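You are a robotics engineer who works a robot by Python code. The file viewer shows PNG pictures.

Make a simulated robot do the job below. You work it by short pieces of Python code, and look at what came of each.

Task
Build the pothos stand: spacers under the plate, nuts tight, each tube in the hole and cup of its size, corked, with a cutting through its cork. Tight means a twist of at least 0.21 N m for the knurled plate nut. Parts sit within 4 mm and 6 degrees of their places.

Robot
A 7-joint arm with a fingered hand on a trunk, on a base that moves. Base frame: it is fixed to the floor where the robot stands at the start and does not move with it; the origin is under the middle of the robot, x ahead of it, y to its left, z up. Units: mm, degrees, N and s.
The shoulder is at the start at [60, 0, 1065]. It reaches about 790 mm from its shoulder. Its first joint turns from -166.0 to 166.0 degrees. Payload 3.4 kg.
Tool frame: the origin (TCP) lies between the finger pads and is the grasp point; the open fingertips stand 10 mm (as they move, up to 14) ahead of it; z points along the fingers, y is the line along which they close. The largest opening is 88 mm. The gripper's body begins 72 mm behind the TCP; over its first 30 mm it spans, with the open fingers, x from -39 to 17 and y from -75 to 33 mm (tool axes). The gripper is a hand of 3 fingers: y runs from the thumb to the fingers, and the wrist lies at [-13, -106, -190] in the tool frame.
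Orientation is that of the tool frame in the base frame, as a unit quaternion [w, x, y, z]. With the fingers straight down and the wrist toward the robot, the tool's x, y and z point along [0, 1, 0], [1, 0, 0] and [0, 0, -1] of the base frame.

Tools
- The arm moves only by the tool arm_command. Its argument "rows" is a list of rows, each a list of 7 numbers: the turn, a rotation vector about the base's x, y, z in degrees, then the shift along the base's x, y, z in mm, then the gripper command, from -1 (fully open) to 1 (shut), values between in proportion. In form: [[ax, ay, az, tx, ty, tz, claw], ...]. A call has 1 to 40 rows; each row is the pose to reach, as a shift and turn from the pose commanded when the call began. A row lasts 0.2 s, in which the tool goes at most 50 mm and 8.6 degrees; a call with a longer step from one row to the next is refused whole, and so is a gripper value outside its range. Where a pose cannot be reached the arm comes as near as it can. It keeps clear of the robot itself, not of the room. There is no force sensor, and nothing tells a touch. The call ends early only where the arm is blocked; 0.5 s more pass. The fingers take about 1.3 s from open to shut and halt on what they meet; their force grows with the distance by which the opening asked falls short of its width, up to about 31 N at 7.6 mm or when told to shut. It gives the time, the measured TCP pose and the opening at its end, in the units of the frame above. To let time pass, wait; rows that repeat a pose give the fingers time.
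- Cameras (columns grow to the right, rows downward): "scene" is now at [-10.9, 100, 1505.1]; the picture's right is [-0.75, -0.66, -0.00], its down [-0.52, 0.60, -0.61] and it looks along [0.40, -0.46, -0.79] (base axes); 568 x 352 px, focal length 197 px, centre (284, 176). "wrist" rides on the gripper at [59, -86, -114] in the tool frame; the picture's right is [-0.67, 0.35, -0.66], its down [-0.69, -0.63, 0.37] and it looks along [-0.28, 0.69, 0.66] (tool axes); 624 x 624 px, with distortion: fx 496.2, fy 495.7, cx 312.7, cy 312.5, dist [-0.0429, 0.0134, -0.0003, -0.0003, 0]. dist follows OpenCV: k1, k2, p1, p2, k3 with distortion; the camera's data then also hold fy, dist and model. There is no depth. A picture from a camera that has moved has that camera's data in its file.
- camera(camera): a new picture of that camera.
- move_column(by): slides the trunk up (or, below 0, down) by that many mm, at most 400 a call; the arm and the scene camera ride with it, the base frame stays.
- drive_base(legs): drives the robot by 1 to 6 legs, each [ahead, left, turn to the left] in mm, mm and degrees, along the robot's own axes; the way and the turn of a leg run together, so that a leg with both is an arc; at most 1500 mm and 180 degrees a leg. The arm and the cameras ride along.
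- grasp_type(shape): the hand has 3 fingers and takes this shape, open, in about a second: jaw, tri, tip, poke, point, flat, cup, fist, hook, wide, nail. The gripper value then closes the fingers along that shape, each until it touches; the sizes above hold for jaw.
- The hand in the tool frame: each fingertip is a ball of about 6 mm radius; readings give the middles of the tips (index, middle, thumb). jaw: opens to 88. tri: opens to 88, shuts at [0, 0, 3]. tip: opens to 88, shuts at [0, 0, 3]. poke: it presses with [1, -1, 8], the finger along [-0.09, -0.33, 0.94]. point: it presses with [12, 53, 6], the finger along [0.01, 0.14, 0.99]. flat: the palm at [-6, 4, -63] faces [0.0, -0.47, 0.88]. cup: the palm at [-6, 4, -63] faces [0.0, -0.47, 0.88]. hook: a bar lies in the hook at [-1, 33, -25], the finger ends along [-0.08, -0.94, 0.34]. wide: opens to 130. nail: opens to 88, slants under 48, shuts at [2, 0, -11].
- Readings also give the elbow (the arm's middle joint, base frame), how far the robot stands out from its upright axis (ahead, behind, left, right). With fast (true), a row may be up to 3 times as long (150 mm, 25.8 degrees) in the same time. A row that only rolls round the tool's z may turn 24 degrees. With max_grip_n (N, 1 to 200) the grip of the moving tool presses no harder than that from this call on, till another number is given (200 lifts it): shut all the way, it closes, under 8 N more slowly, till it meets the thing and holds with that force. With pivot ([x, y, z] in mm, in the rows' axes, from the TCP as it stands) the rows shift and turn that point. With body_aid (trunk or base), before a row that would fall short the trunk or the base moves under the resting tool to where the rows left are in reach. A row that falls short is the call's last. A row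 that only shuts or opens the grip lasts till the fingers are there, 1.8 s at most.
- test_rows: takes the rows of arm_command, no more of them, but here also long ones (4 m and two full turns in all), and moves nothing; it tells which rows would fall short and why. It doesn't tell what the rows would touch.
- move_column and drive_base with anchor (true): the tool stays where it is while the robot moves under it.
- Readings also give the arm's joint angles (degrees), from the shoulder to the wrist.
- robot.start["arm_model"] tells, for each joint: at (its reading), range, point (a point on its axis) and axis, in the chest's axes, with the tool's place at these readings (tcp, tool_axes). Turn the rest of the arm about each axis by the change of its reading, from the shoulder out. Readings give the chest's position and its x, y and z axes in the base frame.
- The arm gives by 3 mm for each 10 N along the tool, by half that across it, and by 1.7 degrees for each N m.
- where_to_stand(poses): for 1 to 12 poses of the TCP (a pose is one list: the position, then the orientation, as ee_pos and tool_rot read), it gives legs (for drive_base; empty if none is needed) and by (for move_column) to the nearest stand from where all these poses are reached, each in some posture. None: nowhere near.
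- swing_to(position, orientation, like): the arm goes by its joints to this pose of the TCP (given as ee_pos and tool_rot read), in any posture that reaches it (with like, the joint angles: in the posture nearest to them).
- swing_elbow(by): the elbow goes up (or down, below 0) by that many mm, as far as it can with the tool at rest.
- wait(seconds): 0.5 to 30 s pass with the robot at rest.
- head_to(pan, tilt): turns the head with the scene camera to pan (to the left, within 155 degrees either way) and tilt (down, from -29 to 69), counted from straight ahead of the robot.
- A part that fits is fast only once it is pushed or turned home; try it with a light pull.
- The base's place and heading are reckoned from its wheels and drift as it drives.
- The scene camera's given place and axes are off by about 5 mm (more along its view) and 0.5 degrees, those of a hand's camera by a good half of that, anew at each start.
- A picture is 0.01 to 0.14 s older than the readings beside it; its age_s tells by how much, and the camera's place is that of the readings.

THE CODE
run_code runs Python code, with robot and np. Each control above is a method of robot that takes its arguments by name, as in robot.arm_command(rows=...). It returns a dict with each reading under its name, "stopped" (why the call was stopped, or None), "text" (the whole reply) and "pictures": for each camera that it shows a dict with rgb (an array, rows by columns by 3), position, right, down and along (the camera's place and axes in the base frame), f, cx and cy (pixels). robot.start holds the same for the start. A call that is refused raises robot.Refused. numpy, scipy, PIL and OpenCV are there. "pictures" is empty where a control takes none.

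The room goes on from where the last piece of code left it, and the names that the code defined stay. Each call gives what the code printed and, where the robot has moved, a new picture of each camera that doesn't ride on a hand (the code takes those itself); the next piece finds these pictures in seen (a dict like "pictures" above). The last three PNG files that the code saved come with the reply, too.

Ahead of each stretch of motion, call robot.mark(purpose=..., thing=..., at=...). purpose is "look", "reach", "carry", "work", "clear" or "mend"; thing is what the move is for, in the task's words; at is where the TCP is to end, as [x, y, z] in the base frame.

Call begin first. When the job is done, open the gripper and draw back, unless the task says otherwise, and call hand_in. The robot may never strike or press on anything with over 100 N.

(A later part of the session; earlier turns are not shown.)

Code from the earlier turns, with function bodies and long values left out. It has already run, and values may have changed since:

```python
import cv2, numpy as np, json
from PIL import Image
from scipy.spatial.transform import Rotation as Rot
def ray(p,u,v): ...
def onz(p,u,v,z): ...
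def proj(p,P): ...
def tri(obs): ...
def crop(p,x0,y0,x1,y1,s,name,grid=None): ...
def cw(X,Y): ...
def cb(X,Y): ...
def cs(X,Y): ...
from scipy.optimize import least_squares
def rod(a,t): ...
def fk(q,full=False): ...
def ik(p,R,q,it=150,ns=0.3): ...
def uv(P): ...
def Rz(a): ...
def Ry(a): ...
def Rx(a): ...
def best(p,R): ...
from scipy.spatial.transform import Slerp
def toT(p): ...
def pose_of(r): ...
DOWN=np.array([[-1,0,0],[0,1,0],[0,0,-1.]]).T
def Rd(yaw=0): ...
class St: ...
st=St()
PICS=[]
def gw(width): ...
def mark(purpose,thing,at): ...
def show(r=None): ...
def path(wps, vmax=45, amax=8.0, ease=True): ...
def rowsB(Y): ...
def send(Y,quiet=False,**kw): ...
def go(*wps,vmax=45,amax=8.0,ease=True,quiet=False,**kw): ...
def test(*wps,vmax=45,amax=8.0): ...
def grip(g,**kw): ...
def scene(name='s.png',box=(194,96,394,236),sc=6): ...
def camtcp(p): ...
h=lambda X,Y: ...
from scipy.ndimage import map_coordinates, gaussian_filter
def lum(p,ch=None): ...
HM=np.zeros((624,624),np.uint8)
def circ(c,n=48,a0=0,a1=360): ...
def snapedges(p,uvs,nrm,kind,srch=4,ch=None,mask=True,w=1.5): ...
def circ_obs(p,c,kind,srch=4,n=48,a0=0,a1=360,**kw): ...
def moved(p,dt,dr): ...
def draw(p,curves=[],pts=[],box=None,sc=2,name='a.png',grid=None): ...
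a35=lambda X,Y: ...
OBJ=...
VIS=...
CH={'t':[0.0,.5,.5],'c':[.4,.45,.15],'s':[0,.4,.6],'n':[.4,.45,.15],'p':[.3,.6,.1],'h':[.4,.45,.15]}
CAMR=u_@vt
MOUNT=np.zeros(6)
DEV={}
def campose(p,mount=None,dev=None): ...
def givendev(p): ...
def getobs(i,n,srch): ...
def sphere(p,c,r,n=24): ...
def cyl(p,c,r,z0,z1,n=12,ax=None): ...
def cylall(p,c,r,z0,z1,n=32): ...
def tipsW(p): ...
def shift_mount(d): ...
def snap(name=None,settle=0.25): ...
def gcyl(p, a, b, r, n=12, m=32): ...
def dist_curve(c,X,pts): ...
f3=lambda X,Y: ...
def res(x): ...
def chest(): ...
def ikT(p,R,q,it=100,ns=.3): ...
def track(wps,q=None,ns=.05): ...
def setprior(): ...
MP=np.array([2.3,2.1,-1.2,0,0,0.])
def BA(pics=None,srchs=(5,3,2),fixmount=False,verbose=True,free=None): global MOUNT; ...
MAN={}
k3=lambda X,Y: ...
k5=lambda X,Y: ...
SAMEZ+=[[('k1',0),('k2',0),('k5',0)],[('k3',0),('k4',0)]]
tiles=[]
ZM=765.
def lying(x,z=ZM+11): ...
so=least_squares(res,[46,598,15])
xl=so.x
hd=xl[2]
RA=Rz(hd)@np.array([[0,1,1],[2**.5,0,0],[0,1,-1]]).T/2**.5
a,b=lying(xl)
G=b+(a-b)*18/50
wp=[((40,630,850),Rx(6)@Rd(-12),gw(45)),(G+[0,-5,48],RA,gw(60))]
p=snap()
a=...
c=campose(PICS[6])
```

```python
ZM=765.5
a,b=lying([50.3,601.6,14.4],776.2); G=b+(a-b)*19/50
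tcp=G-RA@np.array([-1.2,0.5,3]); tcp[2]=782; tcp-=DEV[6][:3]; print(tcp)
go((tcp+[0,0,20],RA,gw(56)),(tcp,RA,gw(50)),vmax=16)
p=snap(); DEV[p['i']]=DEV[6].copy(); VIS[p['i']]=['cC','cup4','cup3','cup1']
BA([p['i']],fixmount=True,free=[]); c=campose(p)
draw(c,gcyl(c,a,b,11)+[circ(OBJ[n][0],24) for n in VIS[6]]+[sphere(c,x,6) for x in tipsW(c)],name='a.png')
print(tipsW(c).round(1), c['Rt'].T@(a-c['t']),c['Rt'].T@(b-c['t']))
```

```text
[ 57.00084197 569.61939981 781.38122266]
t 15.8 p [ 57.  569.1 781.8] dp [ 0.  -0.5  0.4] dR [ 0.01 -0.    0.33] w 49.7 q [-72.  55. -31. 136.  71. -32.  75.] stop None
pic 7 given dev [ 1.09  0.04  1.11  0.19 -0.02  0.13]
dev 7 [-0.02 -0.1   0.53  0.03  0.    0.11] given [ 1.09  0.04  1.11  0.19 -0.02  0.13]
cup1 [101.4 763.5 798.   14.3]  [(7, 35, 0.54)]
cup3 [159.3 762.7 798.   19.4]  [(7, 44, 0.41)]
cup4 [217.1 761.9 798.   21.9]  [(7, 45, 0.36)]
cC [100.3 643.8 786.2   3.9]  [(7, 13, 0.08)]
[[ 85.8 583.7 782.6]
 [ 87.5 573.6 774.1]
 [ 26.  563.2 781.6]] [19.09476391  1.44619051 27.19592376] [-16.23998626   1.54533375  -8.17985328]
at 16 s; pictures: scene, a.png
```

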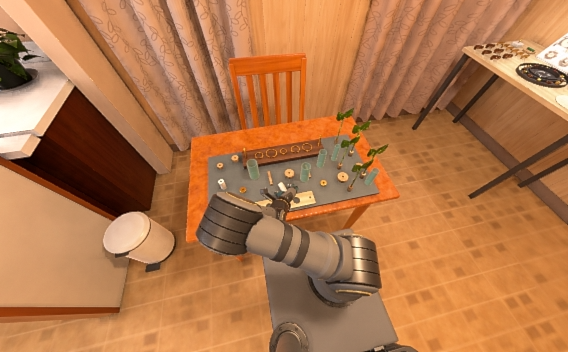

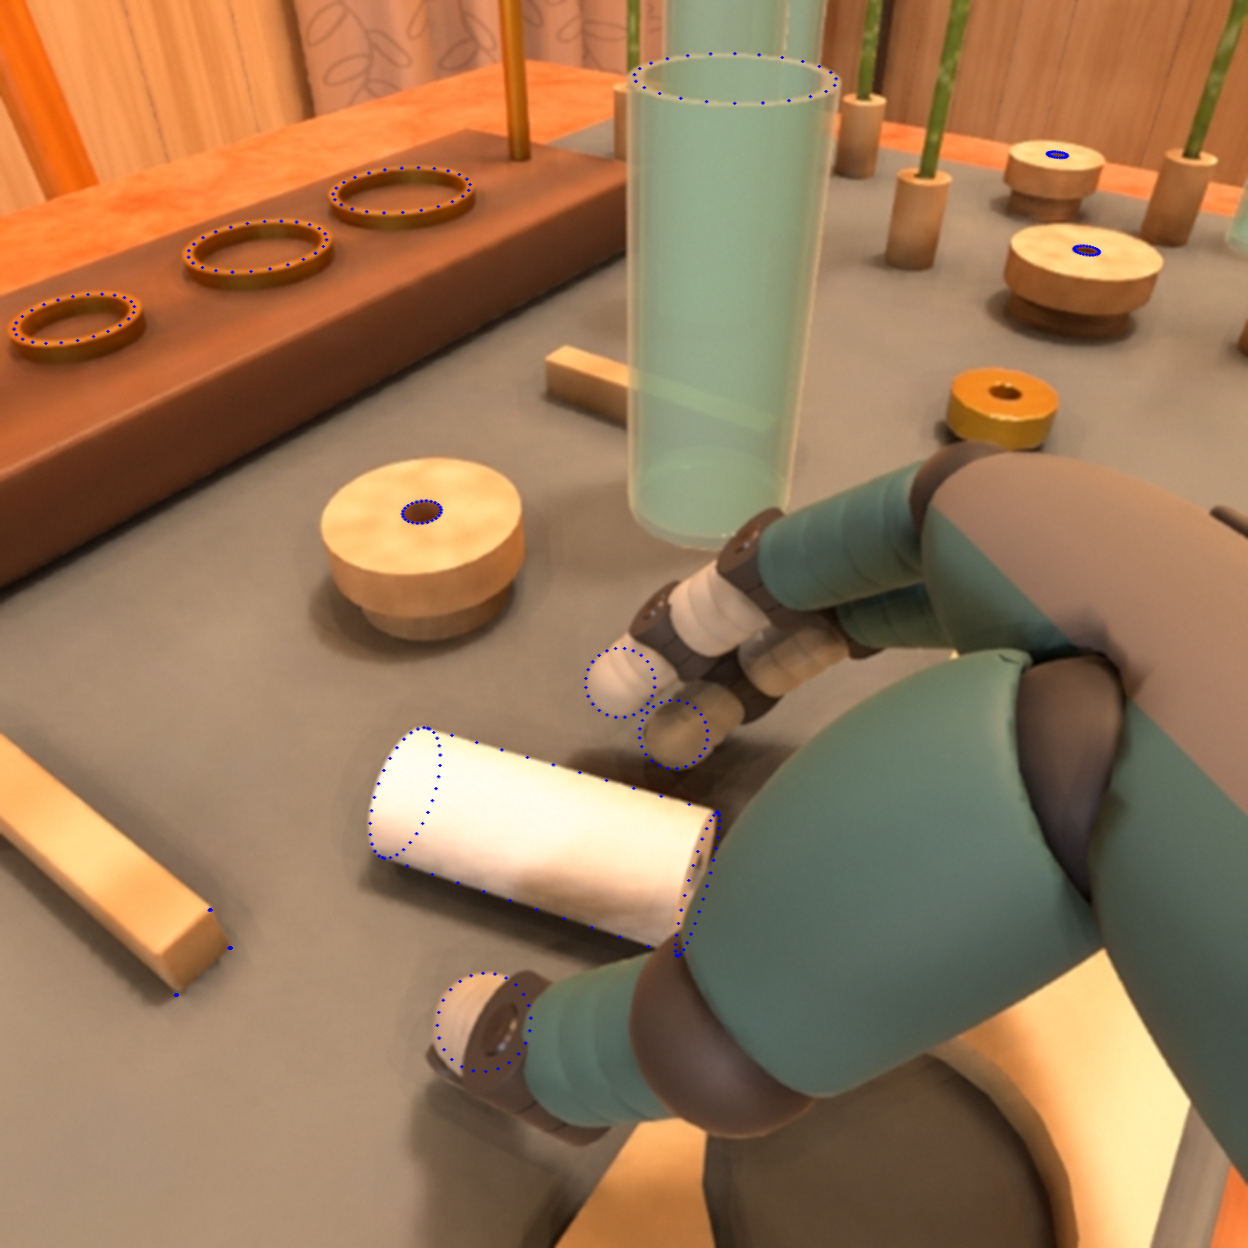

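```python
r=grip(1.0,max_grip_n=10); print(r['fingertips'])
p=snap(); DEV[p['i']]=DEV[7].copy(); VIS[p['i']]=['cC','cup4','cup3','cup1']
BA([p['i']],fixmount=True,free=[]); c=campose(p)
draw(c,gcyl(c,a,b,11)+[sphere(c,x,6) for x in tipsW(c)],box=(160,300,400,540),sc=5,name='a.png',grid=20)
```

```text
t 18.2 p [ 58.2 569.4 783.5] dp [ 1.2 -0.2  2.1] dR [0.11 0.17 0.01] w 13.2 q [-72.  54. -31. 136.  71. -32.  75.] stop None
[[4.7, 6.4, 2.4], [-8.6, 13.1, 2.5], [0.8, -11.7, 1.5]]
pic 8 given dev [ 2.28 -0.01  2.2   0.12 -0.06  0.05]
dev 8 [ 0.58 -0.33  1.65  0.05 -0.01  0.05] given [ 2.28 -0.01  2.2   0.12 -0.06  0.05]
cup1 [101.4 763.5 798.   14.3]  [(8, 36, 0.59)]
cup3 [159.3 762.7 798.   19.4]  [(8, 44, 0.36)]
cup4 [217.1 761.9 798.   21.9]  [(8, 45, 0.37)]
cC [100.3 643.8 786.2   3.9]  [(8, 13, 0.08)]
at 18 s; pictures: scene, a.png
```

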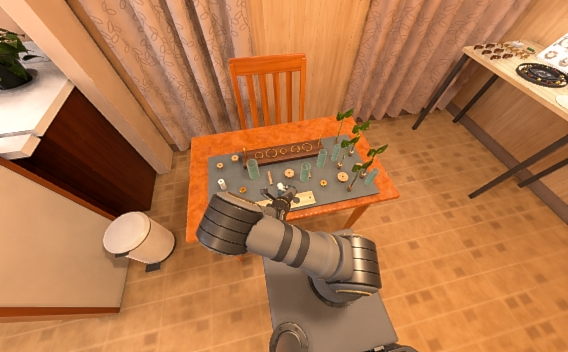

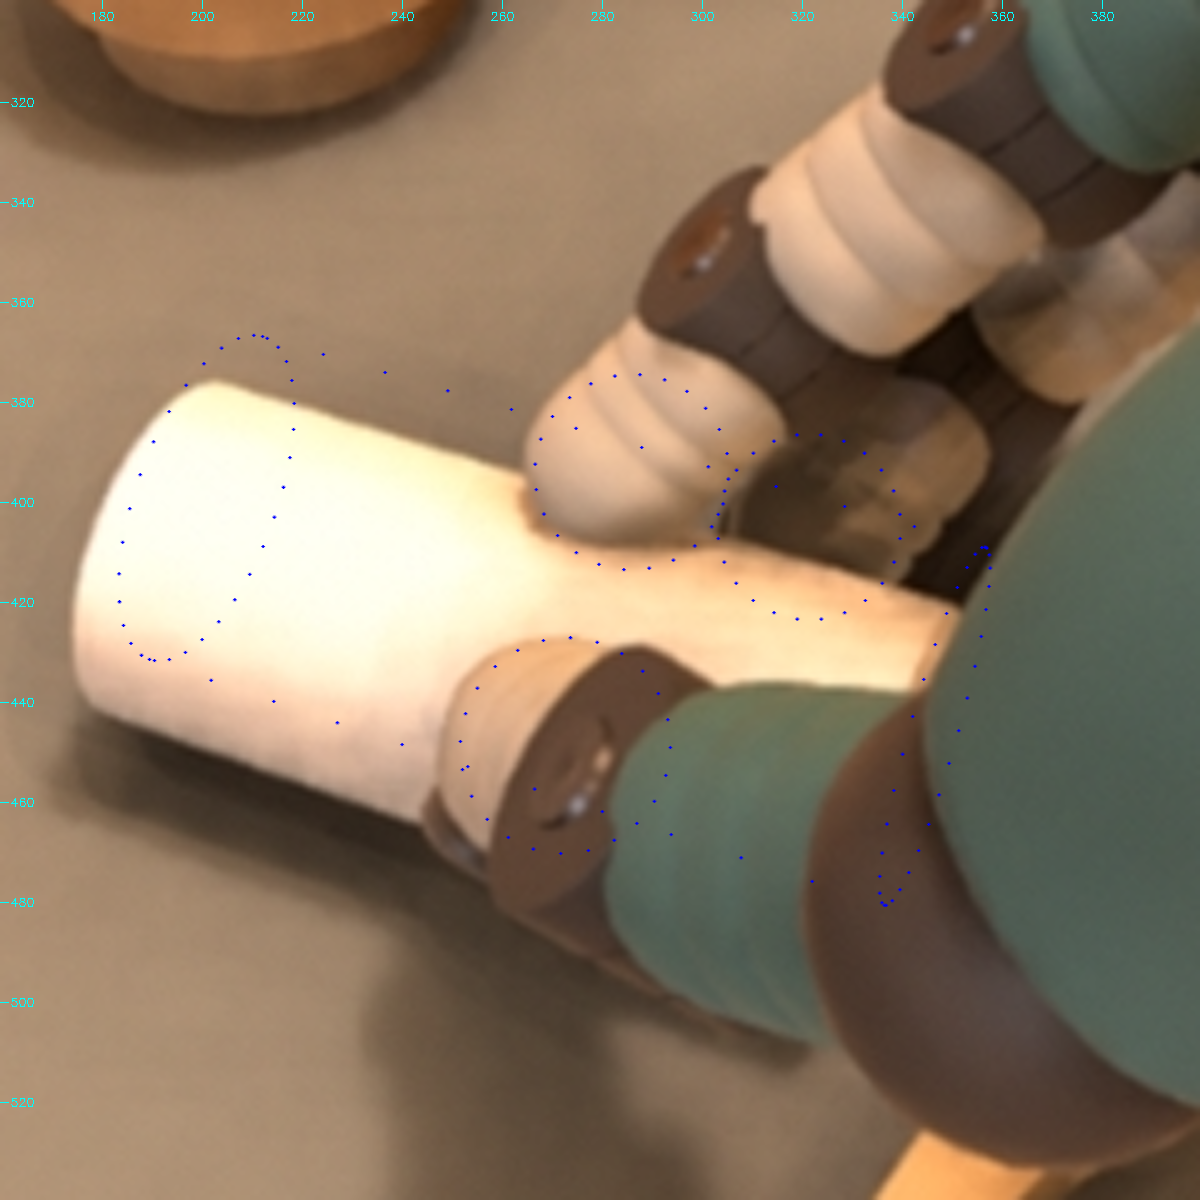

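```python
AL=CAMR[:,2].copy()
MP[:3]=MOUNT[:3]+4.5*AL; print(CAMR.T@MP[:3])
grip(gw(34),quiet=True)
go((st.p+[0,0,-4.5],RA,gw(34)),quiet=True)
r=grip(1.0,max_grip_n=10); print(r['fingertips'])
p=snap(); DEV[p['i']]=DEV[7].copy(); VIS[p['i']]=['cC','cup4','cup3','cup1']
BA([p['i']],fixmount=True,free=[]); c=campose(p)
draw(c,gcyl(c,a,b,11)+[sphere(c,x,6) for x in tipsW(c)],box=(160,300,400,540),sc=5,name='a.png',grid=20)
```

```text
[ 0.06611488 -3.59803097  7.43104806]
t 21.9 p [ 56.9 570.  778.1] dp [-0.1  0.4  1.2] dR [-0.    0.04  0.23] w 13.2 q [-71.  56. -31. 135.  71. -32.  76.] stop None
[[5.9, 12.2, 3.0], [-8.7, 14.2, 4.2], [-0.5, -14.2, 3.0]]
pic 9 given dev [ 1.01  1.44  2.66  0.16 -0.01  0.12]
dev 9 [-0.23  0.24  1.37  0.01 -0.01  0.1 ] given [ 1.01  1.44  2.66  0.16 -0.01  0.12]
cup1 [101.4 763.5 798.   14.3]  [(9, 36, 0.6)]
cup3 [159.3 762.7 798.   19.4]  [(9, 45, 0.43)]
cup4 [217.1 761.9 798.   21.9]  [(9, 45, 0.37)]
cC [100.3 643.8 786.2   3.9]  [(9, 14, 0.13)]
at 22 s; pictures: scene, a.png
```

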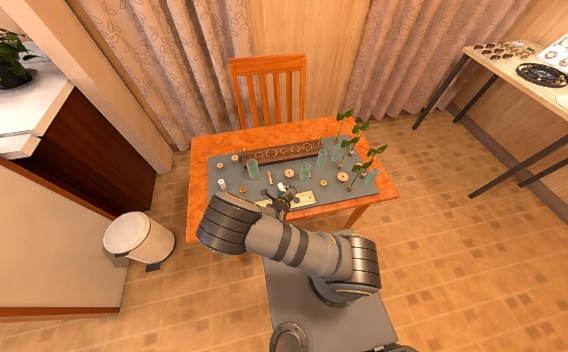

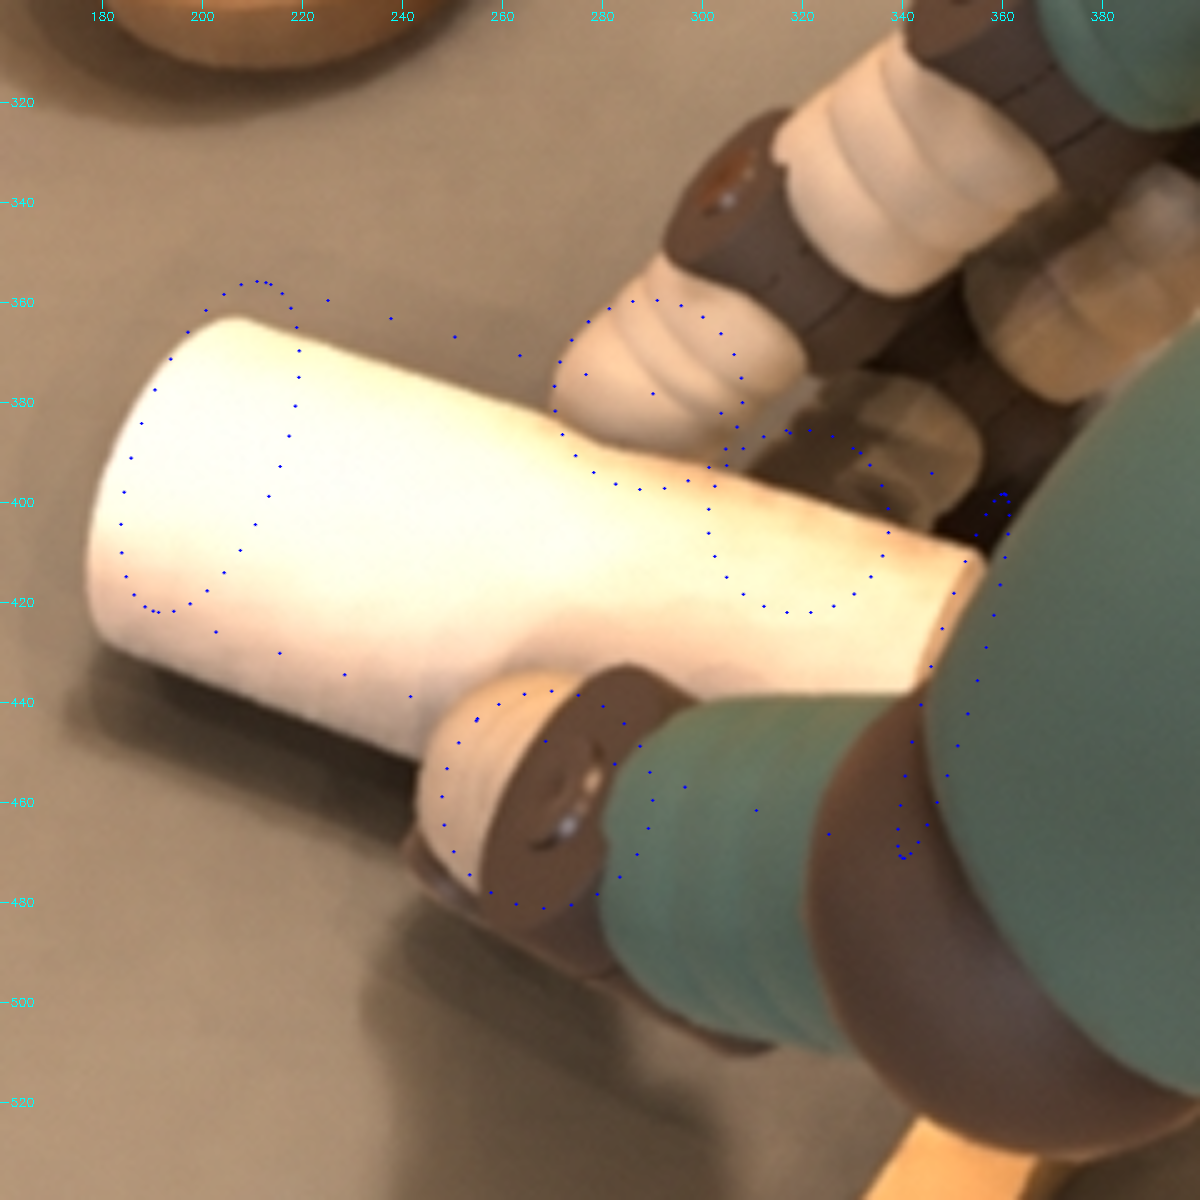

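```python
def shift_all(dm):
    # change the mount and move the map with it (for the usual straight-down hand)
    MOUNT[:3]+=dm
    for n in OBJ: OBJ[n][0]=list(np.array(OBJ[n][0])+np.r_[DOWN@dm,0])
MP[:3]=MOUNT[:3]+4.0*AL; shift_all(4.0*AL)
RP=Rz(112)@Rx(-90)@Rz(-hd)@RA
def mid(Ra,Rb,f): return Slerp([0,1],Rot.from_matrix([Ra,Rb]))(f).as_matrix()
rodL=np.array(OBJ['cup1'][0][:2])-174*np.array([1,-0.0138]); print(rodL)
botT=np.array([18,0,30.])
hov=np.r_[rodL,880]-RP@botT; print(hov)
wp=[(st.p+[0,0,45],RA),((40,600,900),mid(RA,RP,.25)),((-25,700,935),mid(RA,RP,.7)),(hov,RP)]
T=track(wp); print(T.round()[::2]); test(*wp)
```

```text
[-71.47568926 768.66680996]
[-79.34310515 765.48816761 913.9411255 ]
[[ -73.   51.  -33.  138.   72.  -32.   71.    0.]
 [ -81.   34.  -45.  142.   82.  -31.   39.    0.]
 [ -82.   28.  -49.  139.   86.  -32.   12.    0.]
 [ -80.   27.  -50.  133.   91.  -31.  -13.    0.]
 [ -76.   28.  -47.  125.   97.  -30.  -39.    0.]
 [ -69.   31.  -41.  114.  105.  -30.  -64.    0.]
 [ -60.   36.  -33.  103.  110.  -32.  -88.    0.]
 [ -52.   41.  -24.   91.  114.  -34. -110.    0.]
 [ -44.   49.  -14.   77.  116.  -39. -132.    0.]]
every row is in reach
fingertips at the last pose, as now bent (base frame): [[750.0, -219.0, 908.0], [752.0, -231.0, 918.0], [724.0, -223.0, 912.0]]
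at 22 s; pictures: scene
```

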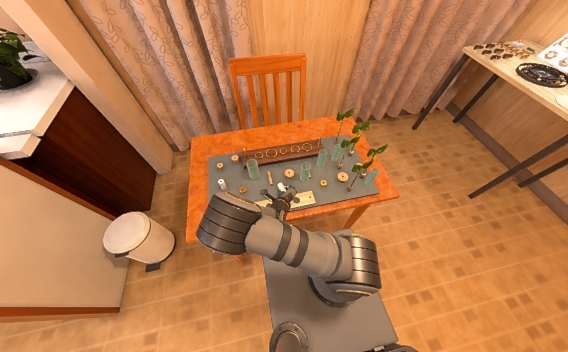

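```python
mark('carry','spacer',hov-[0,0,85])
r=go(*wp); print(r['fingertips'])
p=snap(); c=campose(p)
OBJ['cB'][0]=[*onz(campose(PICS[3]),*h(171,56),783.3),3.9]
draw(c,[circ(OBJ[n][0],24) for n in ['cup2','cup5','cup1','cB','t5']]+cylall(c,rodL,3.7,790,863,12)+[sphere(c,x,6) for x in tipsW(c)],name='a.png')
```

```text
t 26.0 p [-79.2 766.5 914.3] dp [0.1 1.1 0.4] dR [-0.11  0.18  0.04] w 15.0 q [ -45.   51.  -16.   74.  120.  -38. -137.] stop None
[[4.9, 11.1, 3.1], [-8.4, 13.7, 2.9], [0.0, -13.6, 2.5]]
pic 10 given dev [ 1.09  0.9   1.06 -0.08  0.31  0.23]
at 26 s; pictures: scene, a.png
```

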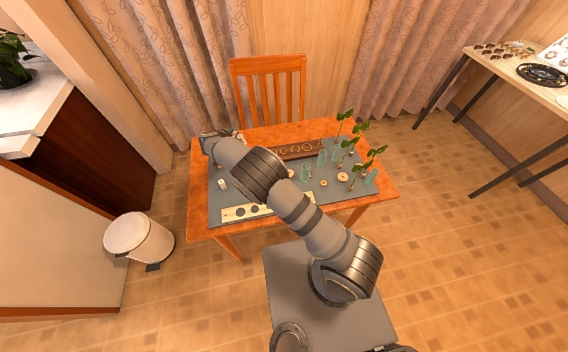

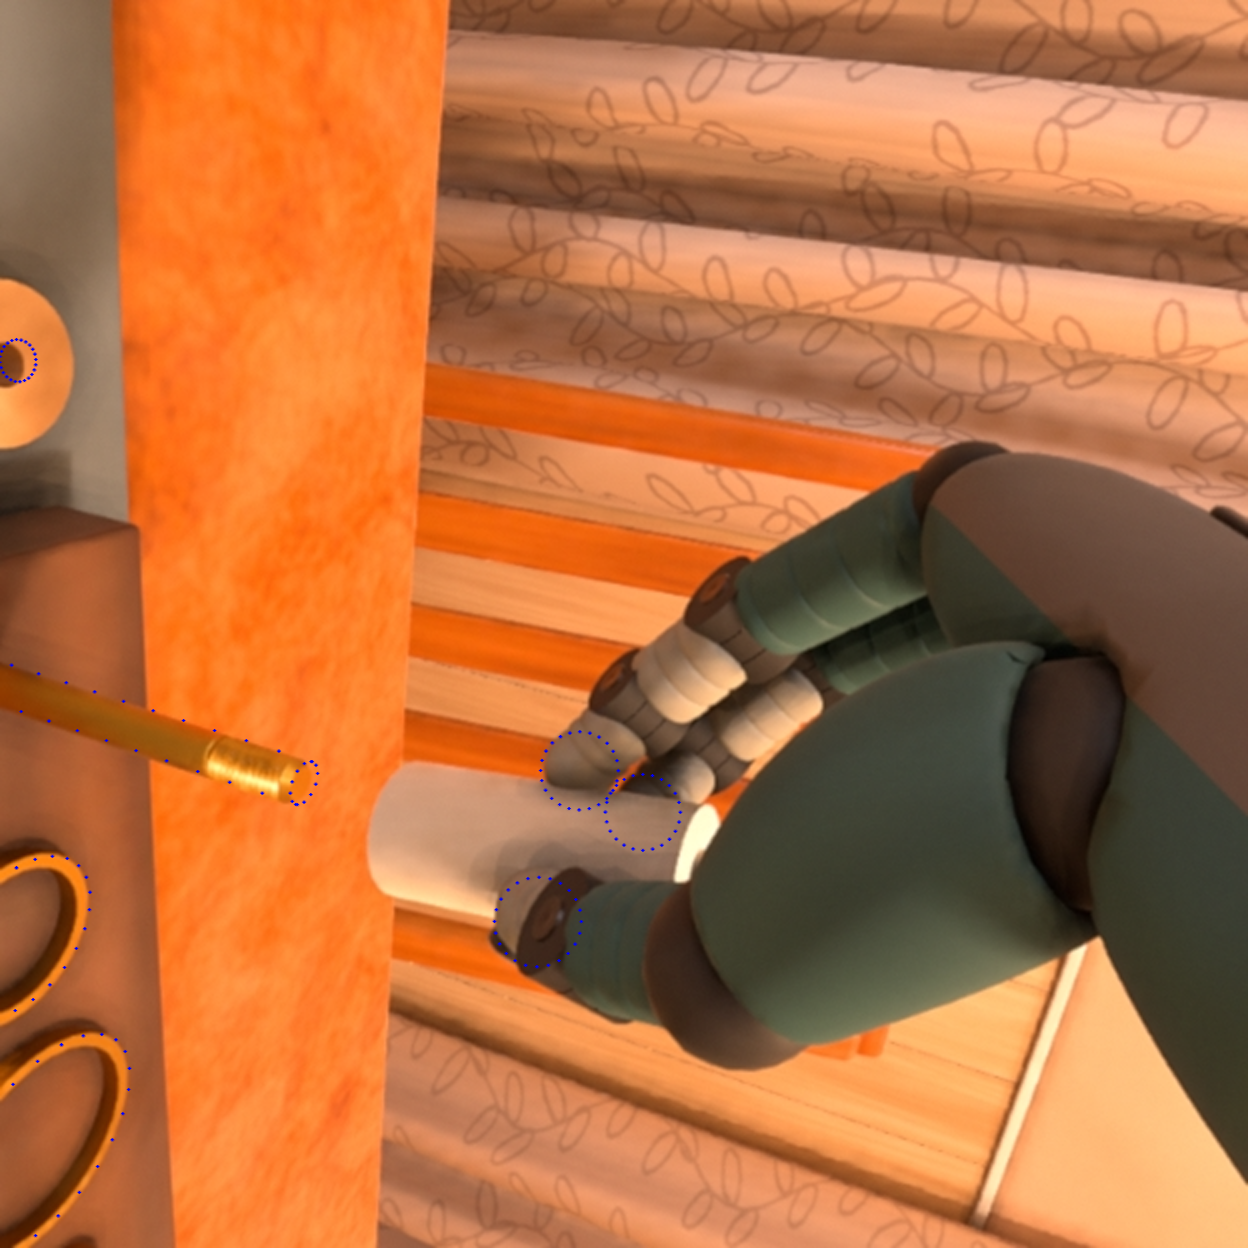

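```python
def rgbf(p):
    if 'Lrgb' not in p: p['Lrgb']=gaussian_filter(p['rgb'].astype(float),(.6,.6,0))
    return p['Lrgb']
def coledges(p,uvs,nrm,srch=3,mask=True,thr=5):
    I=rgbf(PICS[p['i']]); ts=np.arange(-srch,srch+.01,.25); tan=np.c_[-nrm[:,1],nrm[:,0]]
    def samp(off):
        o=0
        for k in (-1,0,1):
            X=uvs[:,None,:]+(ts+off)[None,:,None]*nrm[:,None,:]+k*1.0*tan[:,None,:]
            o=o+np.stack([map_coordinates(I[...,j],[X[...,1],X[...,0]],order=1,mode='nearest') for j in range(3)],-1)
        return o/3
    S=np.linalg.norm(samp(.75)-samp(-.75),axis=-1)
    k=S.argmax(1); ii=np.arange(len(k)); kk=np.clip(k,1,len(ts)-2)
    a,b,c=S[ii,kk-1],S[ii,kk],S[ii,kk+1]; den=a-2*b+c
    t=ts[kk]+.25*np.clip(.5*(a-c)/np.where(np.abs(den)<1e-9,-1e-9,den),-1,1)
    E=uvs+t[:,None]*nrm; ok=(k>0)&(k<len(ts)-1)&(b>thr)&(E.min(1)>3)&(E.max(1)<620)
    if mask:
        Ei=np.clip(E.round().astype(int),0,623); ok&=HM[Ei[:,1],Ei[:,0]]==0
    return E,ok,b
ZR={}
def getobs(i,n,srch):
    c,kind=OBJ[n][:2]; p=campose(PICS[i])
    scale=p['f']/np.linalg.norm(np.array(c[:3])-p['position']); rp=c[3]*scale
    if kind=='rod':
        z0,z1=ZR.get((i,n),OBJ[n][2]); m=14; X=cyl(p,c,c[3],z0,z1,m); uvs=proj(p,X)
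        T=proj(p,X+[0,0,.2])-uvs; T/=np.linalg.norm(T,axis=1)[:,None]; N=np.c_[T[:,1],-T[:,0]]
        E,ok,b=coledges(p,uvs,N,min(srch,max(1.5,rp*.7)))
        return ((X-c[:3])/c[3])[ok],E[ok],N[ok]
    ch=CH[n[0]]
    return circ_obs(p,c,kind,min(srch,max(1.5,rp*.7)),n=int(np.clip(rp*1.5,12,48)),ch=ch,w=max(1.0,scale*.9))
OBJ['rL']=[[-72,769,820,3.6],'rod',(796,844)]; OBJ['rR']=[[276.5,764,820,3.6],'rod',(796,844)]
ZR[(3,'rL')]=(803,844)
for i in (1,2,6,7): VIS[i].append('rR')
VIS[3].append('rL'); VIS[10]=['cup2','cup5','rL']
for i in (8,9): VIS.pop(i)
VIS[7]+=['t4']
SAMEZ+=[[('t2',0),('t3',0),('t4',0),('t5',0)],[('cB',0),('cC',0),('cD',0),('cE',0)]]
BA(srchs=(5,3,2))
c=campose(PICS[10])
draw(c,cylall(c,OBJ['rL'][0],OBJ['rL'][0][3],796,860,16),box=(0,320,200,420),sc=7,name='a.png',grid=10)
crop(PICS[10],170,350,380,480,7,'b.png',10)
```

```text
mount [ 0.4   6.12  3.26 -0.14 -0.21 -0.21] [0.43 0.69 0.88 0.05 0.05 0.07]
dev 0 [0.37 0.37 0.27 0.08 0.09 0.11] given [1.56 0.81 0.69 0.07 0.12 0.13]
dev 1 [-0.41  1.54  0.32  0.   -0.02 -0.02] given [-1.42  2.64  0.51 -0.02 -0.05  0.01]
dev 2 [-0.18 -1.14  1.14 -0.05 -0.03 -0.07] given [-0.14 -0.32  1.83 -0.06 -0.02 -0.07]
dev 3 [ 0.73 -0.01 -0.69 -0.01 -0.02 -0.08] given [ 0.68  1.71  0.98  0.02 -0.06 -0.07]
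dev 5 [ 0.39  0.99  0.77 -0.04 -0.   -0.03] given [ 0.76  1.75  1.67 -0.03 -0.02 -0.03]
dev 6 [ 0.74  0.8   0.61  0.11 -0.11  0.14] given [ 1.53  2.13  0.6   0.16 -0.05  0.19]
dev 7 [-0.35 -0.16  0.83  0.03 -0.01  0.1 ] given [ 1.09  0.04  1.11  0.19 -0.02  0.13]
dev 10 [ 0.65  1.4   0.45 -0.    0.17  0.14] given [ 1.09  0.9   1.06 -0.08  0.31  0.23]
cup2 [-13.2 766.7 795.4  17. ] [0.5 0.8 0.8] [(2, 18, 0.4), (3, 45, 0.48), (5, 48, 0.62), (10, 21, 0.68)]
cup5 [ 44.8 765.9 795.4  24.5] [0.6 0.8 0.8] [(2, 45, 0.49), (3, 34, 0.34), (5, 27, 0.46), (10, 24, 0.62)]
cup1 [102.8 765.1 795.4  14.3] [0.6 0.8 0.8] [(1, 10, 0.26), (2, 27, 0.22), (6, 33, 0.48), (7, 36, 0.59)]
cup3 [160.8 764.3 795.4  19.4] [0.6 0.7 0.8] [(0, 18, 0.11), (1, 27, 0.19), (2, 36, 0.25), (6, 42, 0.3), (7, 44, 0.36)]
cup4 [218.6 763.5 795.4  21.8] [0.6 0.7 0.8] [(0, 21, 0.12), (1, 31, 0.18), (2, 40, 0.18), (6, 43, 0.28), (7, 45, 0.32)]
t3 [256.3 668.4 857.2  15.7] [0.6 0.7 0.8] [(0, 18, 0.2), (1, 29, 0.52), (2, 37, 0.52), (6, 36, 0.52)]
t4 [163.7 612.8 857.2  18.2] [0.5 0.7 0.8] [(0, 19, 0.25), (2, 45, 0.9), (6, 44, 0.47), (7, 46, 0.42)]
t2 [428.2 527.6 857.2  13.3] [0.6 0.8 0.8] [(0, 19, 0.63), (1, 20, 0.64)]
t5 [-50.6 679.9 857.2  20.9] [0.6 0.8 0.8] [(3, 39, 0.74)]
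cD [325.4 572.4 783.4   3.8] [0.6 0.7 0.8] [(0, 10, 0.45), (1, 12, 0.11), (6, 2, 0.08)]
cE [420.  609.5 783.4   3.7] [0.7 0.8 0.8] [(1, 12, 0.05), (6, 2, 0.2)]
n2 [235.4 566.3 775.1   4.1] [0.6 0.7 1. ] [(0, 12, 0.4), (2, 12, 0.14)]
cC [101.8 645.5 783.4   3.9] [0.5 0.7 0.8] [(2, 9, 0.13), (6, 12, 0.1), (7, 13, 0.06)]
s2 [ 39.9 648.3 816.   10.8] [1.7 2.7 4.7] [(3, 41, 0.3)]
s2h [ 39.9 648.3 816.    4.3] [1.7 2.7 4.7] [(3, 16, 0.08)]
cB [-126.7  788.1  783.4    3.9] [0.7 1.  0.8] [(3, 12, 0.04)]
k1 [  9.7 681.7 773.7   0. ] [0.6 1.1 1.3] [(3, 2, 0.08), (5, 2, 0.07)]
k2 [ 19.7 681.4 773.7   0. ] [0.6 1.1 1.3] [(3, 2, 0.16), (5, 2, 0.07), (6, 2, 0.25)]
k3 [  8.9 611.7 763.4   0. ] [0.5 0.9 1.5] [(3, 2, 0.25), (5, 2, 0.67), (6, 2, 0.18)]
k4 [ 18.7 611.4 763.3   0. ] [0.6 0.9 1.5] [(3, 2, 0.31), (5, 2, 0.06), (6, 2, 1.17)]
k5 [ 18.8 611.7 773.7   0. ] [0.6 0.8 1.3] [(3, 2, 0.54), (5, 2, 0.38), (6, 2, 0.36)]
rL [-71.9 766.9 820.    3.8] [0.6 0.8 8. ] [(3, 28, 0.48), (10, 25, 0.25)]
rR [277.4 762.8 820.5   3.8] [0.7 0.7 8. ] [(1, 26, 0.34), (2, 9, 0.15), (6, 28, 0.14), (7, 24, 0.13)]
at 26 s; pictures: a.png, b.png
```

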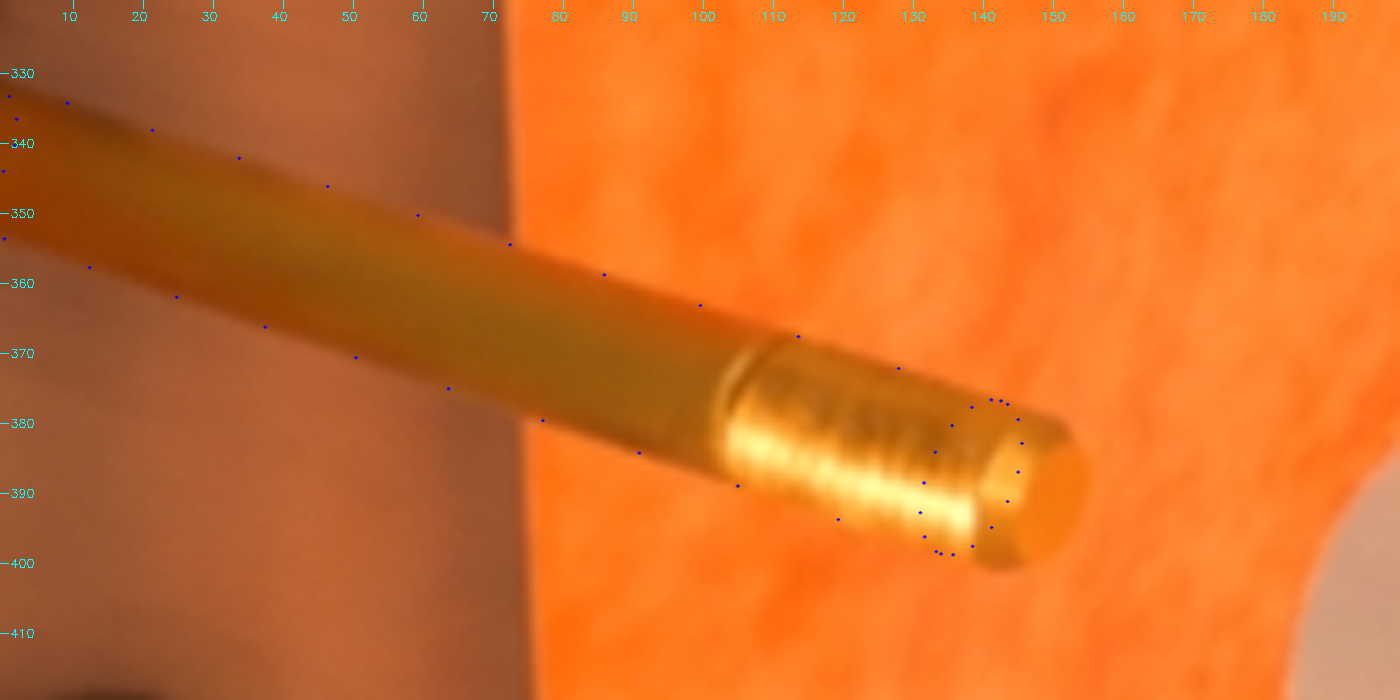

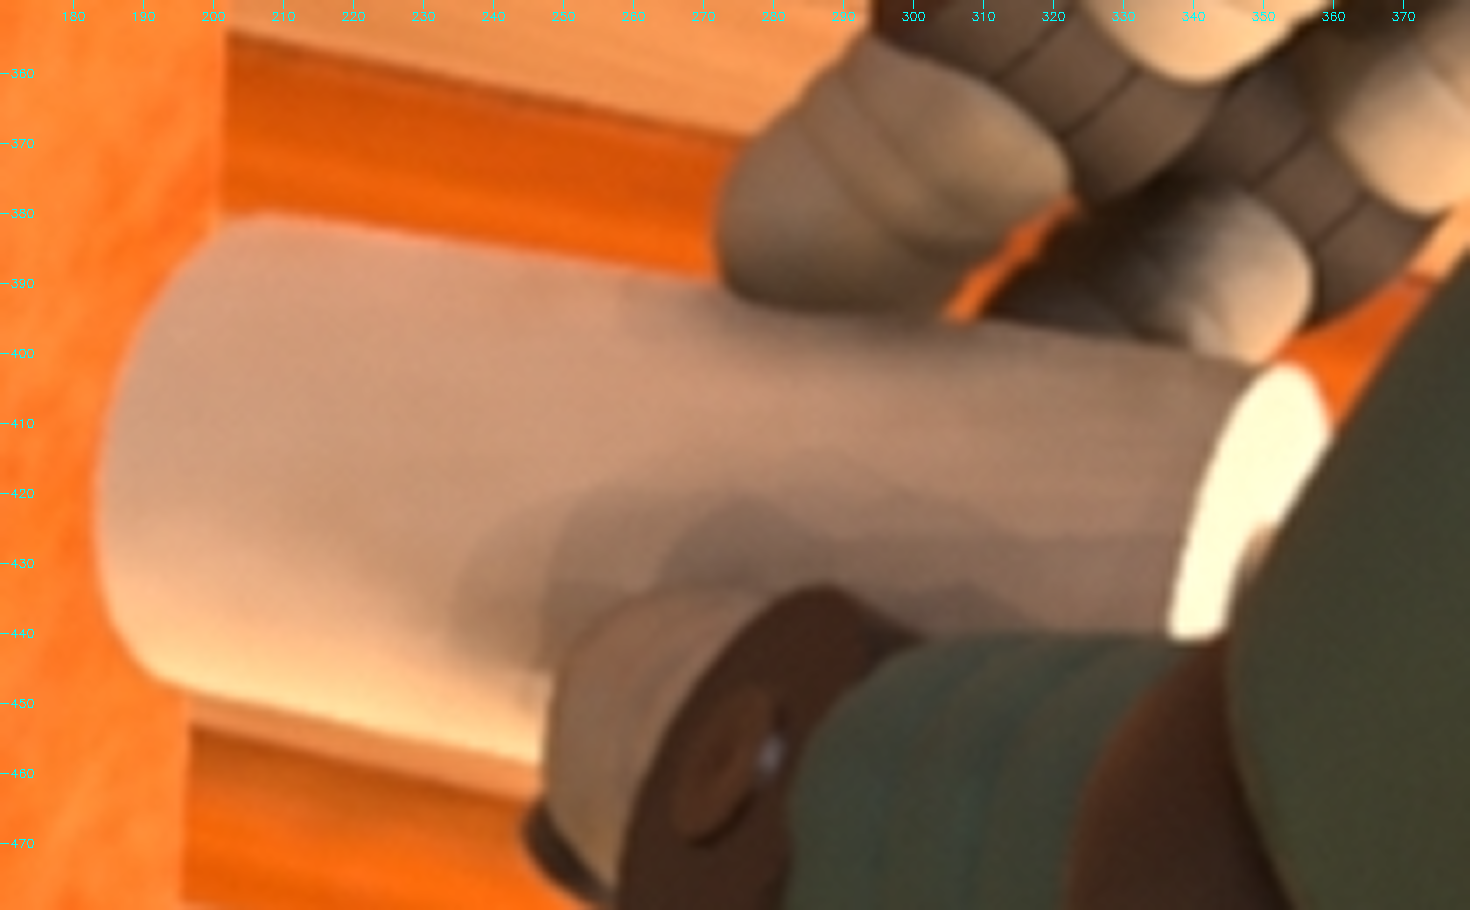

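```python
def polymask(polys):
    m=np.zeros((624,624),np.uint8)
    for q in polys: cv2.fillPoly(m,[np.array(q,np.int32)],1)
    return m
THUMB=[(243,470),(246,445),(262,430),(288,429),(303,437),(340,437),(360,408),(624,300),(624,624),(300,624)]
def cylfeat(c,a,b,r,ends=(1,1),m=48,n=20):
    # returns (t,angle-vector) samples on the visible outline: a is the lower/far end (only its outer half), b the near end (whole)
    ax=(b-a)/np.linalg.norm(b-a); d=a-c['position']; d-=ax*(d@ax); D=np.linalg.norm(d); d/=D; nn=np.cross(ax,d); k=np.sqrt(1-(r/D)**2)
    X=[];T=[];t=np.linspace(.04,.96,n)[:,None]
    for sg in (-1,1): X.append(a+(b-a)*t+r*(sg*nn*k-d*r/D)); T.append(np.tile(ax,(n,1)))
    if ends[0]:
        an=np.radians(np.linspace(100,260,m//2))[:,None]; X.append(a+r*(np.cos(an)*d+np.sin(an)*nn)); T.append(-np.sin(an)*d+np.cos(an)*nn)
    if ends[1]:
        an=np.radians(np.linspace(0,360,m,endpoint=False))[:,None]; X.append(b+r*(np.cos(an)*d+np.sin(an)*nn)); T.append(-np.sin(an)*d+np.cos(an)*nn)
    return np.vstack(X),np.vstack(T)
def fitcyl(c,a,b,r,excl,extra=None,srchs=(8,5,3,2,2),sr=.05,sl=.1,ends=(1,1),name=None,box=None,sc=6,thr=5):
    M=polymask(excl); x=np.r_[a,b,r]; L0=np.linalg.norm(np.array(b)-a); r0=r
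    for s_ in srchs:
        X,T=cylfeat(c,x[:3],x[3:6],x[6],ends); q=proj(c,X); t=proj(c,X+.1*T)-q; t/=np.linalg.norm(t,axis=1)[:,None]; N=np.c_[t[:,1],-t[:,0]]
        E,ok,bb=coledges(c,q,N,s_,mask=False,thr=thr); Ei=np.clip(E.round().astype(int),0,623); qi=np.clip(q.round().astype(int),0,623); ok&=(M[Ei[:,1],Ei[:,0]]==0)&(M[qi[:,1],qi[:,0]]==0)
        def res(x):
            e=((proj(c,cylfeat(c,x[:3],x[3:6],x[6],ends)[0])-E)*N).sum(1)[ok]
            return np.r_[np.sign(e)*np.sqrt(2*(np.sqrt(1+(e/.3)**2)-1))*.5,(x[6]-r0)/sr,(np.linalg.norm(x[3:6]-x[:3])-L0)/sl,extra(x) if extra else []]
        so=least_squares(res,x,method='lm'); x=so.x
    e=((proj(c,cylfeat(c,x[:3],x[3:6],x[6],ends)[0])-E)*N).sum(1)[ok]
    ax=(x[3:6]-x[:3]); L=np.linalg.norm(ax); ax/=L
    print('a',x[:3].round(1),'b',x[3:6].round(1),'r',x[6].round(2),'L',L.round(1),'tilt u,v',np.degrees(np.arcsin(ax[:2])).round(1),'n',ok.sum(),'med',np.median(np.abs(e)).round(2),'sd',np.sqrt(np.diag(np.linalg.inv(so.jac.T@so.jac))).round(1))
    if name: draw(c,[cylfeat(c,x[:3],x[3:6],x[6],ends)[0]],[E[ok]],box=box,sc=sc,name=name,grid=20)
    return x
def tipdist(c,x):
    T=tipsW(c); ax=(x[3:6]-x[:3]); ax/=np.linalg.norm(ax); d=T-x[:3]; return np.linalg.norm(d-np.outer(d@ax,ax),axis=1)
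c7=campose(PICS[7]); sh=np.array([1.6,1.7,-2.8])
x7=fitcyl(c7,a+sh,b+sh,11,[[(343,440),(360,408),(624,300),(624,624),(300,490)]],extra=lambda x:[(x[2]-763-x[6])/.3,(x[5]-x[2])/.05],sr=1,sl=2,name='a.png',box=(170,350,380,490))
c=campose(PICS[10]); 
def onray(c,u,v,D): o,d=ray(c,u,v); return o+d*D
ex=[THUMB,[(268,370),(275,398),(308,399),(310,370)],[(305,380),(305,392),(348,397),(360,380)]]
x10=fitcyl(c,onray(c,200,414,165),onray(c,350,437,150),x7[6],ex,name='b.png',box=(170,350,380,490),sl=100)
ax=(x10[3:6]-x10[:3]);ax/=np.linalg.norm(ax)
x10=fitcyl(c,x10[:3],x10[:3]+ax*np.linalg.norm(x7[3:6]-x7[:3]),x7[6],ex,name='b.png',box=(170,350,380,490)); print(tipdist(c,x10))
x10b=fitcyl(c,x10[:3],x10[3:6],x7[6],ex,extra=lambda x:(tipdist(c,x)-tipdist(c,x).mean())/.5); print(tipdist(c,x10b))
```

```text
a [ 51.3 603.1 773.9] b [ 63.8 555.2 773.9] r 10.94 L 49.6 tilt u,v [ 14.6 -75.4] n 78 med 0.08 sd [0.1 0.2 0.3 0.2 0.1 0.3 0. ]
a [-68.  769.9 883.2] b [-77.2 766.3 931.7] r 10.94 L 49.4 tilt u,v [-10.7  -4.2] n 60 med 0.08 sd [0.6 0.7 0.4 0.5 0.8 0.2 0. ]
a [-67.9 770.1 883.1] b [-77.1 766.4 931.6] r 10.95 L 49.6 tilt u,v [-10.7  -4.2] n 60 med 0.09 sd [0.3 0.4 0.3 0.4 0.7 0.2 0. ]
[14.09680141 15.2631896  12.96778777]
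a [-67.5 770.6 882.7] b [-76.4 767.5 931.3] r 10.98 L 49.6 tilt u,v [-10.4  -3.5] n 60 med 0.11 sd [0.2 0.2 0.2 0.3 0.4 0.1 0. ]
[14.01402825 14.42576285 13.78224414]
at 26 s; pictures: a.png, b.png
```

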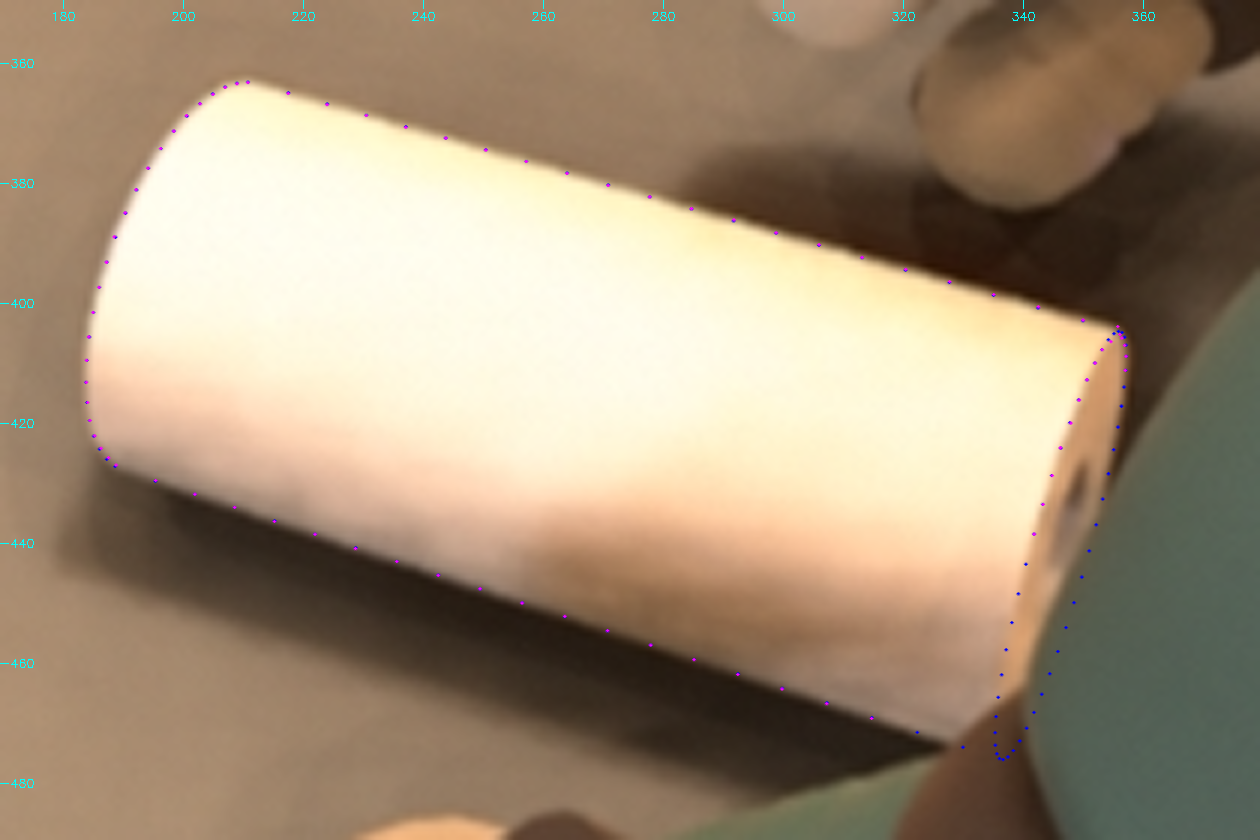

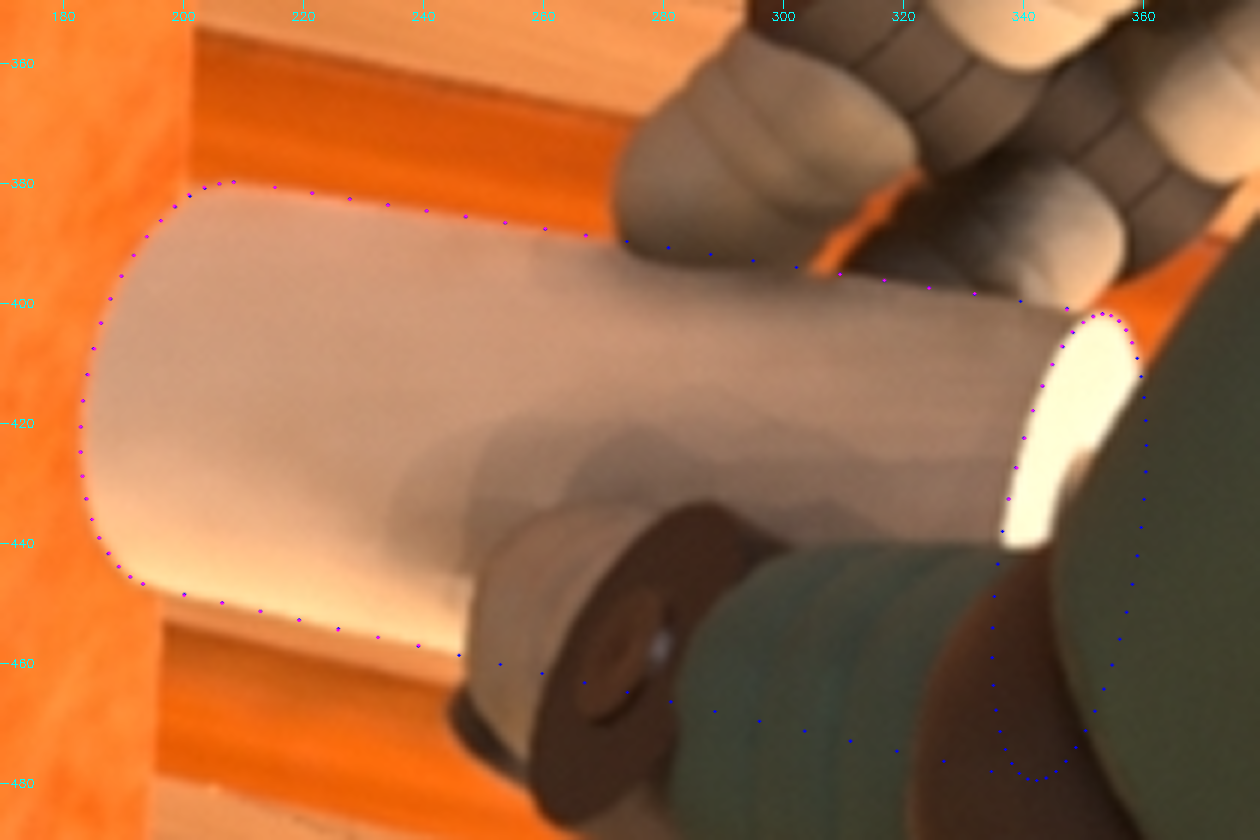

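```python
def align(c,a,b,target,yaw=0):
    ax=(np.array(b)-a); ax/=np.linalg.norm(ax); n=np.cross(ax,[0,0,1]); s_=np.linalg.norm(n)
    Rf=Rot.from_rotvec(n/max(s_,1e-9)*np.arcsin(s_)).as_matrix(); Rf=Rz(yaw)@Rf
    tn=np.array(target)-Rf@(a-c['t']); return st.p+(tn-c['t']),Rf@st.R
xm=(x10+x10b)/2
RODTOP=864.5
pp,RR=align(c,xm[:3],xm[3:6],[*OBJ['rL'][0][:2],RODTOP+4.5]); print(pp)
go((pp,RR),amax=5)
def loc(p,vis,prev=None,**kw):
    i=p['i']; DEV[i]=DEV[prev].copy() if prev is not None else np.r_[givendev(p)[:3]/3,givendev(p)[3:]/2]; VIS[i]=list(vis)
    BA([i],fixmount=True,free=[],**kw); return campose(p)
def carry(cold,cnew,X): return cnew['t']+(np.atleast_2d(X)-cold['t'])@cold['Rt']@cnew['Rt'].T
cprev=c; p=snap(); c=loc(p,['cup2','cup5','rL','cB'],10)
ab=carry(cprev,c,[xm[:3],xm[3:6]])
ex2=ex+[[(120,380),(200,395),(200,440),(120,430)]]
x11=fitcyl(c,ab[0],ab[1],10.95,ex,extra=lambda x:(tipdist(c,x)-tipdist(c,x).mean())/1,srchs=(4,3,2),name='b.png',box=(120,340,380,490),sc=5); print(tipdist(c,x11),OBJ['rL'][0])
draw(c,[circ(OBJ[n][0],24) for n in ['cup2','cup5','cup1','cB']]+cylall(c,OBJ['rL'][0],3.8,795,RODTOP,12),name='a.png')
```

```text
[-77.55926088 764.28696414 901.69446005]
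t 27.3 p [-76.2 765.2 903.4] dp [1.4 0.9 1.7] dR [-0.18  0.07  0.18] w 15.0 q [ -40.   48.  -14.   77.  128.  -30. -140.] stop None
pic 11 given dev [ 0.66  2.35  2.48 -0.15  0.03  0.23]
dev 11 [ 0.55  1.19  2.09 -0.04  0.08  0.15] given [ 0.66  2.35  2.48 -0.15  0.03  0.23]
cup2 [-13.2 766.7 795.4  17. ]  [(11, 42, 0.82)]
cup5 [ 44.8 765.9 795.4  24.5]  [(11, 22, 0.62)]
cB [-126.7  788.1  783.4    3.9]  [(11, 10, 1.24)]
rL [-71.9 766.9 820.    3.8]  [(11, 28, 0.37)]
a [-71.6 766.8 870.6] b [-72.1 766.8 920.2] r 10.96 L 49.6 tilt u,v [-0.5  0. ] n 59 med 0.07 sd [0.2 0.3 0.3 0.3 0.6 0.3 0. ]
[14.08462974 14.77406829 13.44010508] [np.float64(-71.88705147313331), np.float64(766.9162113414126), np.float64(819.9501766401675), np.float64(3.761789102666931)]
at 27 s; pictures: scene, b.png, a.png
```

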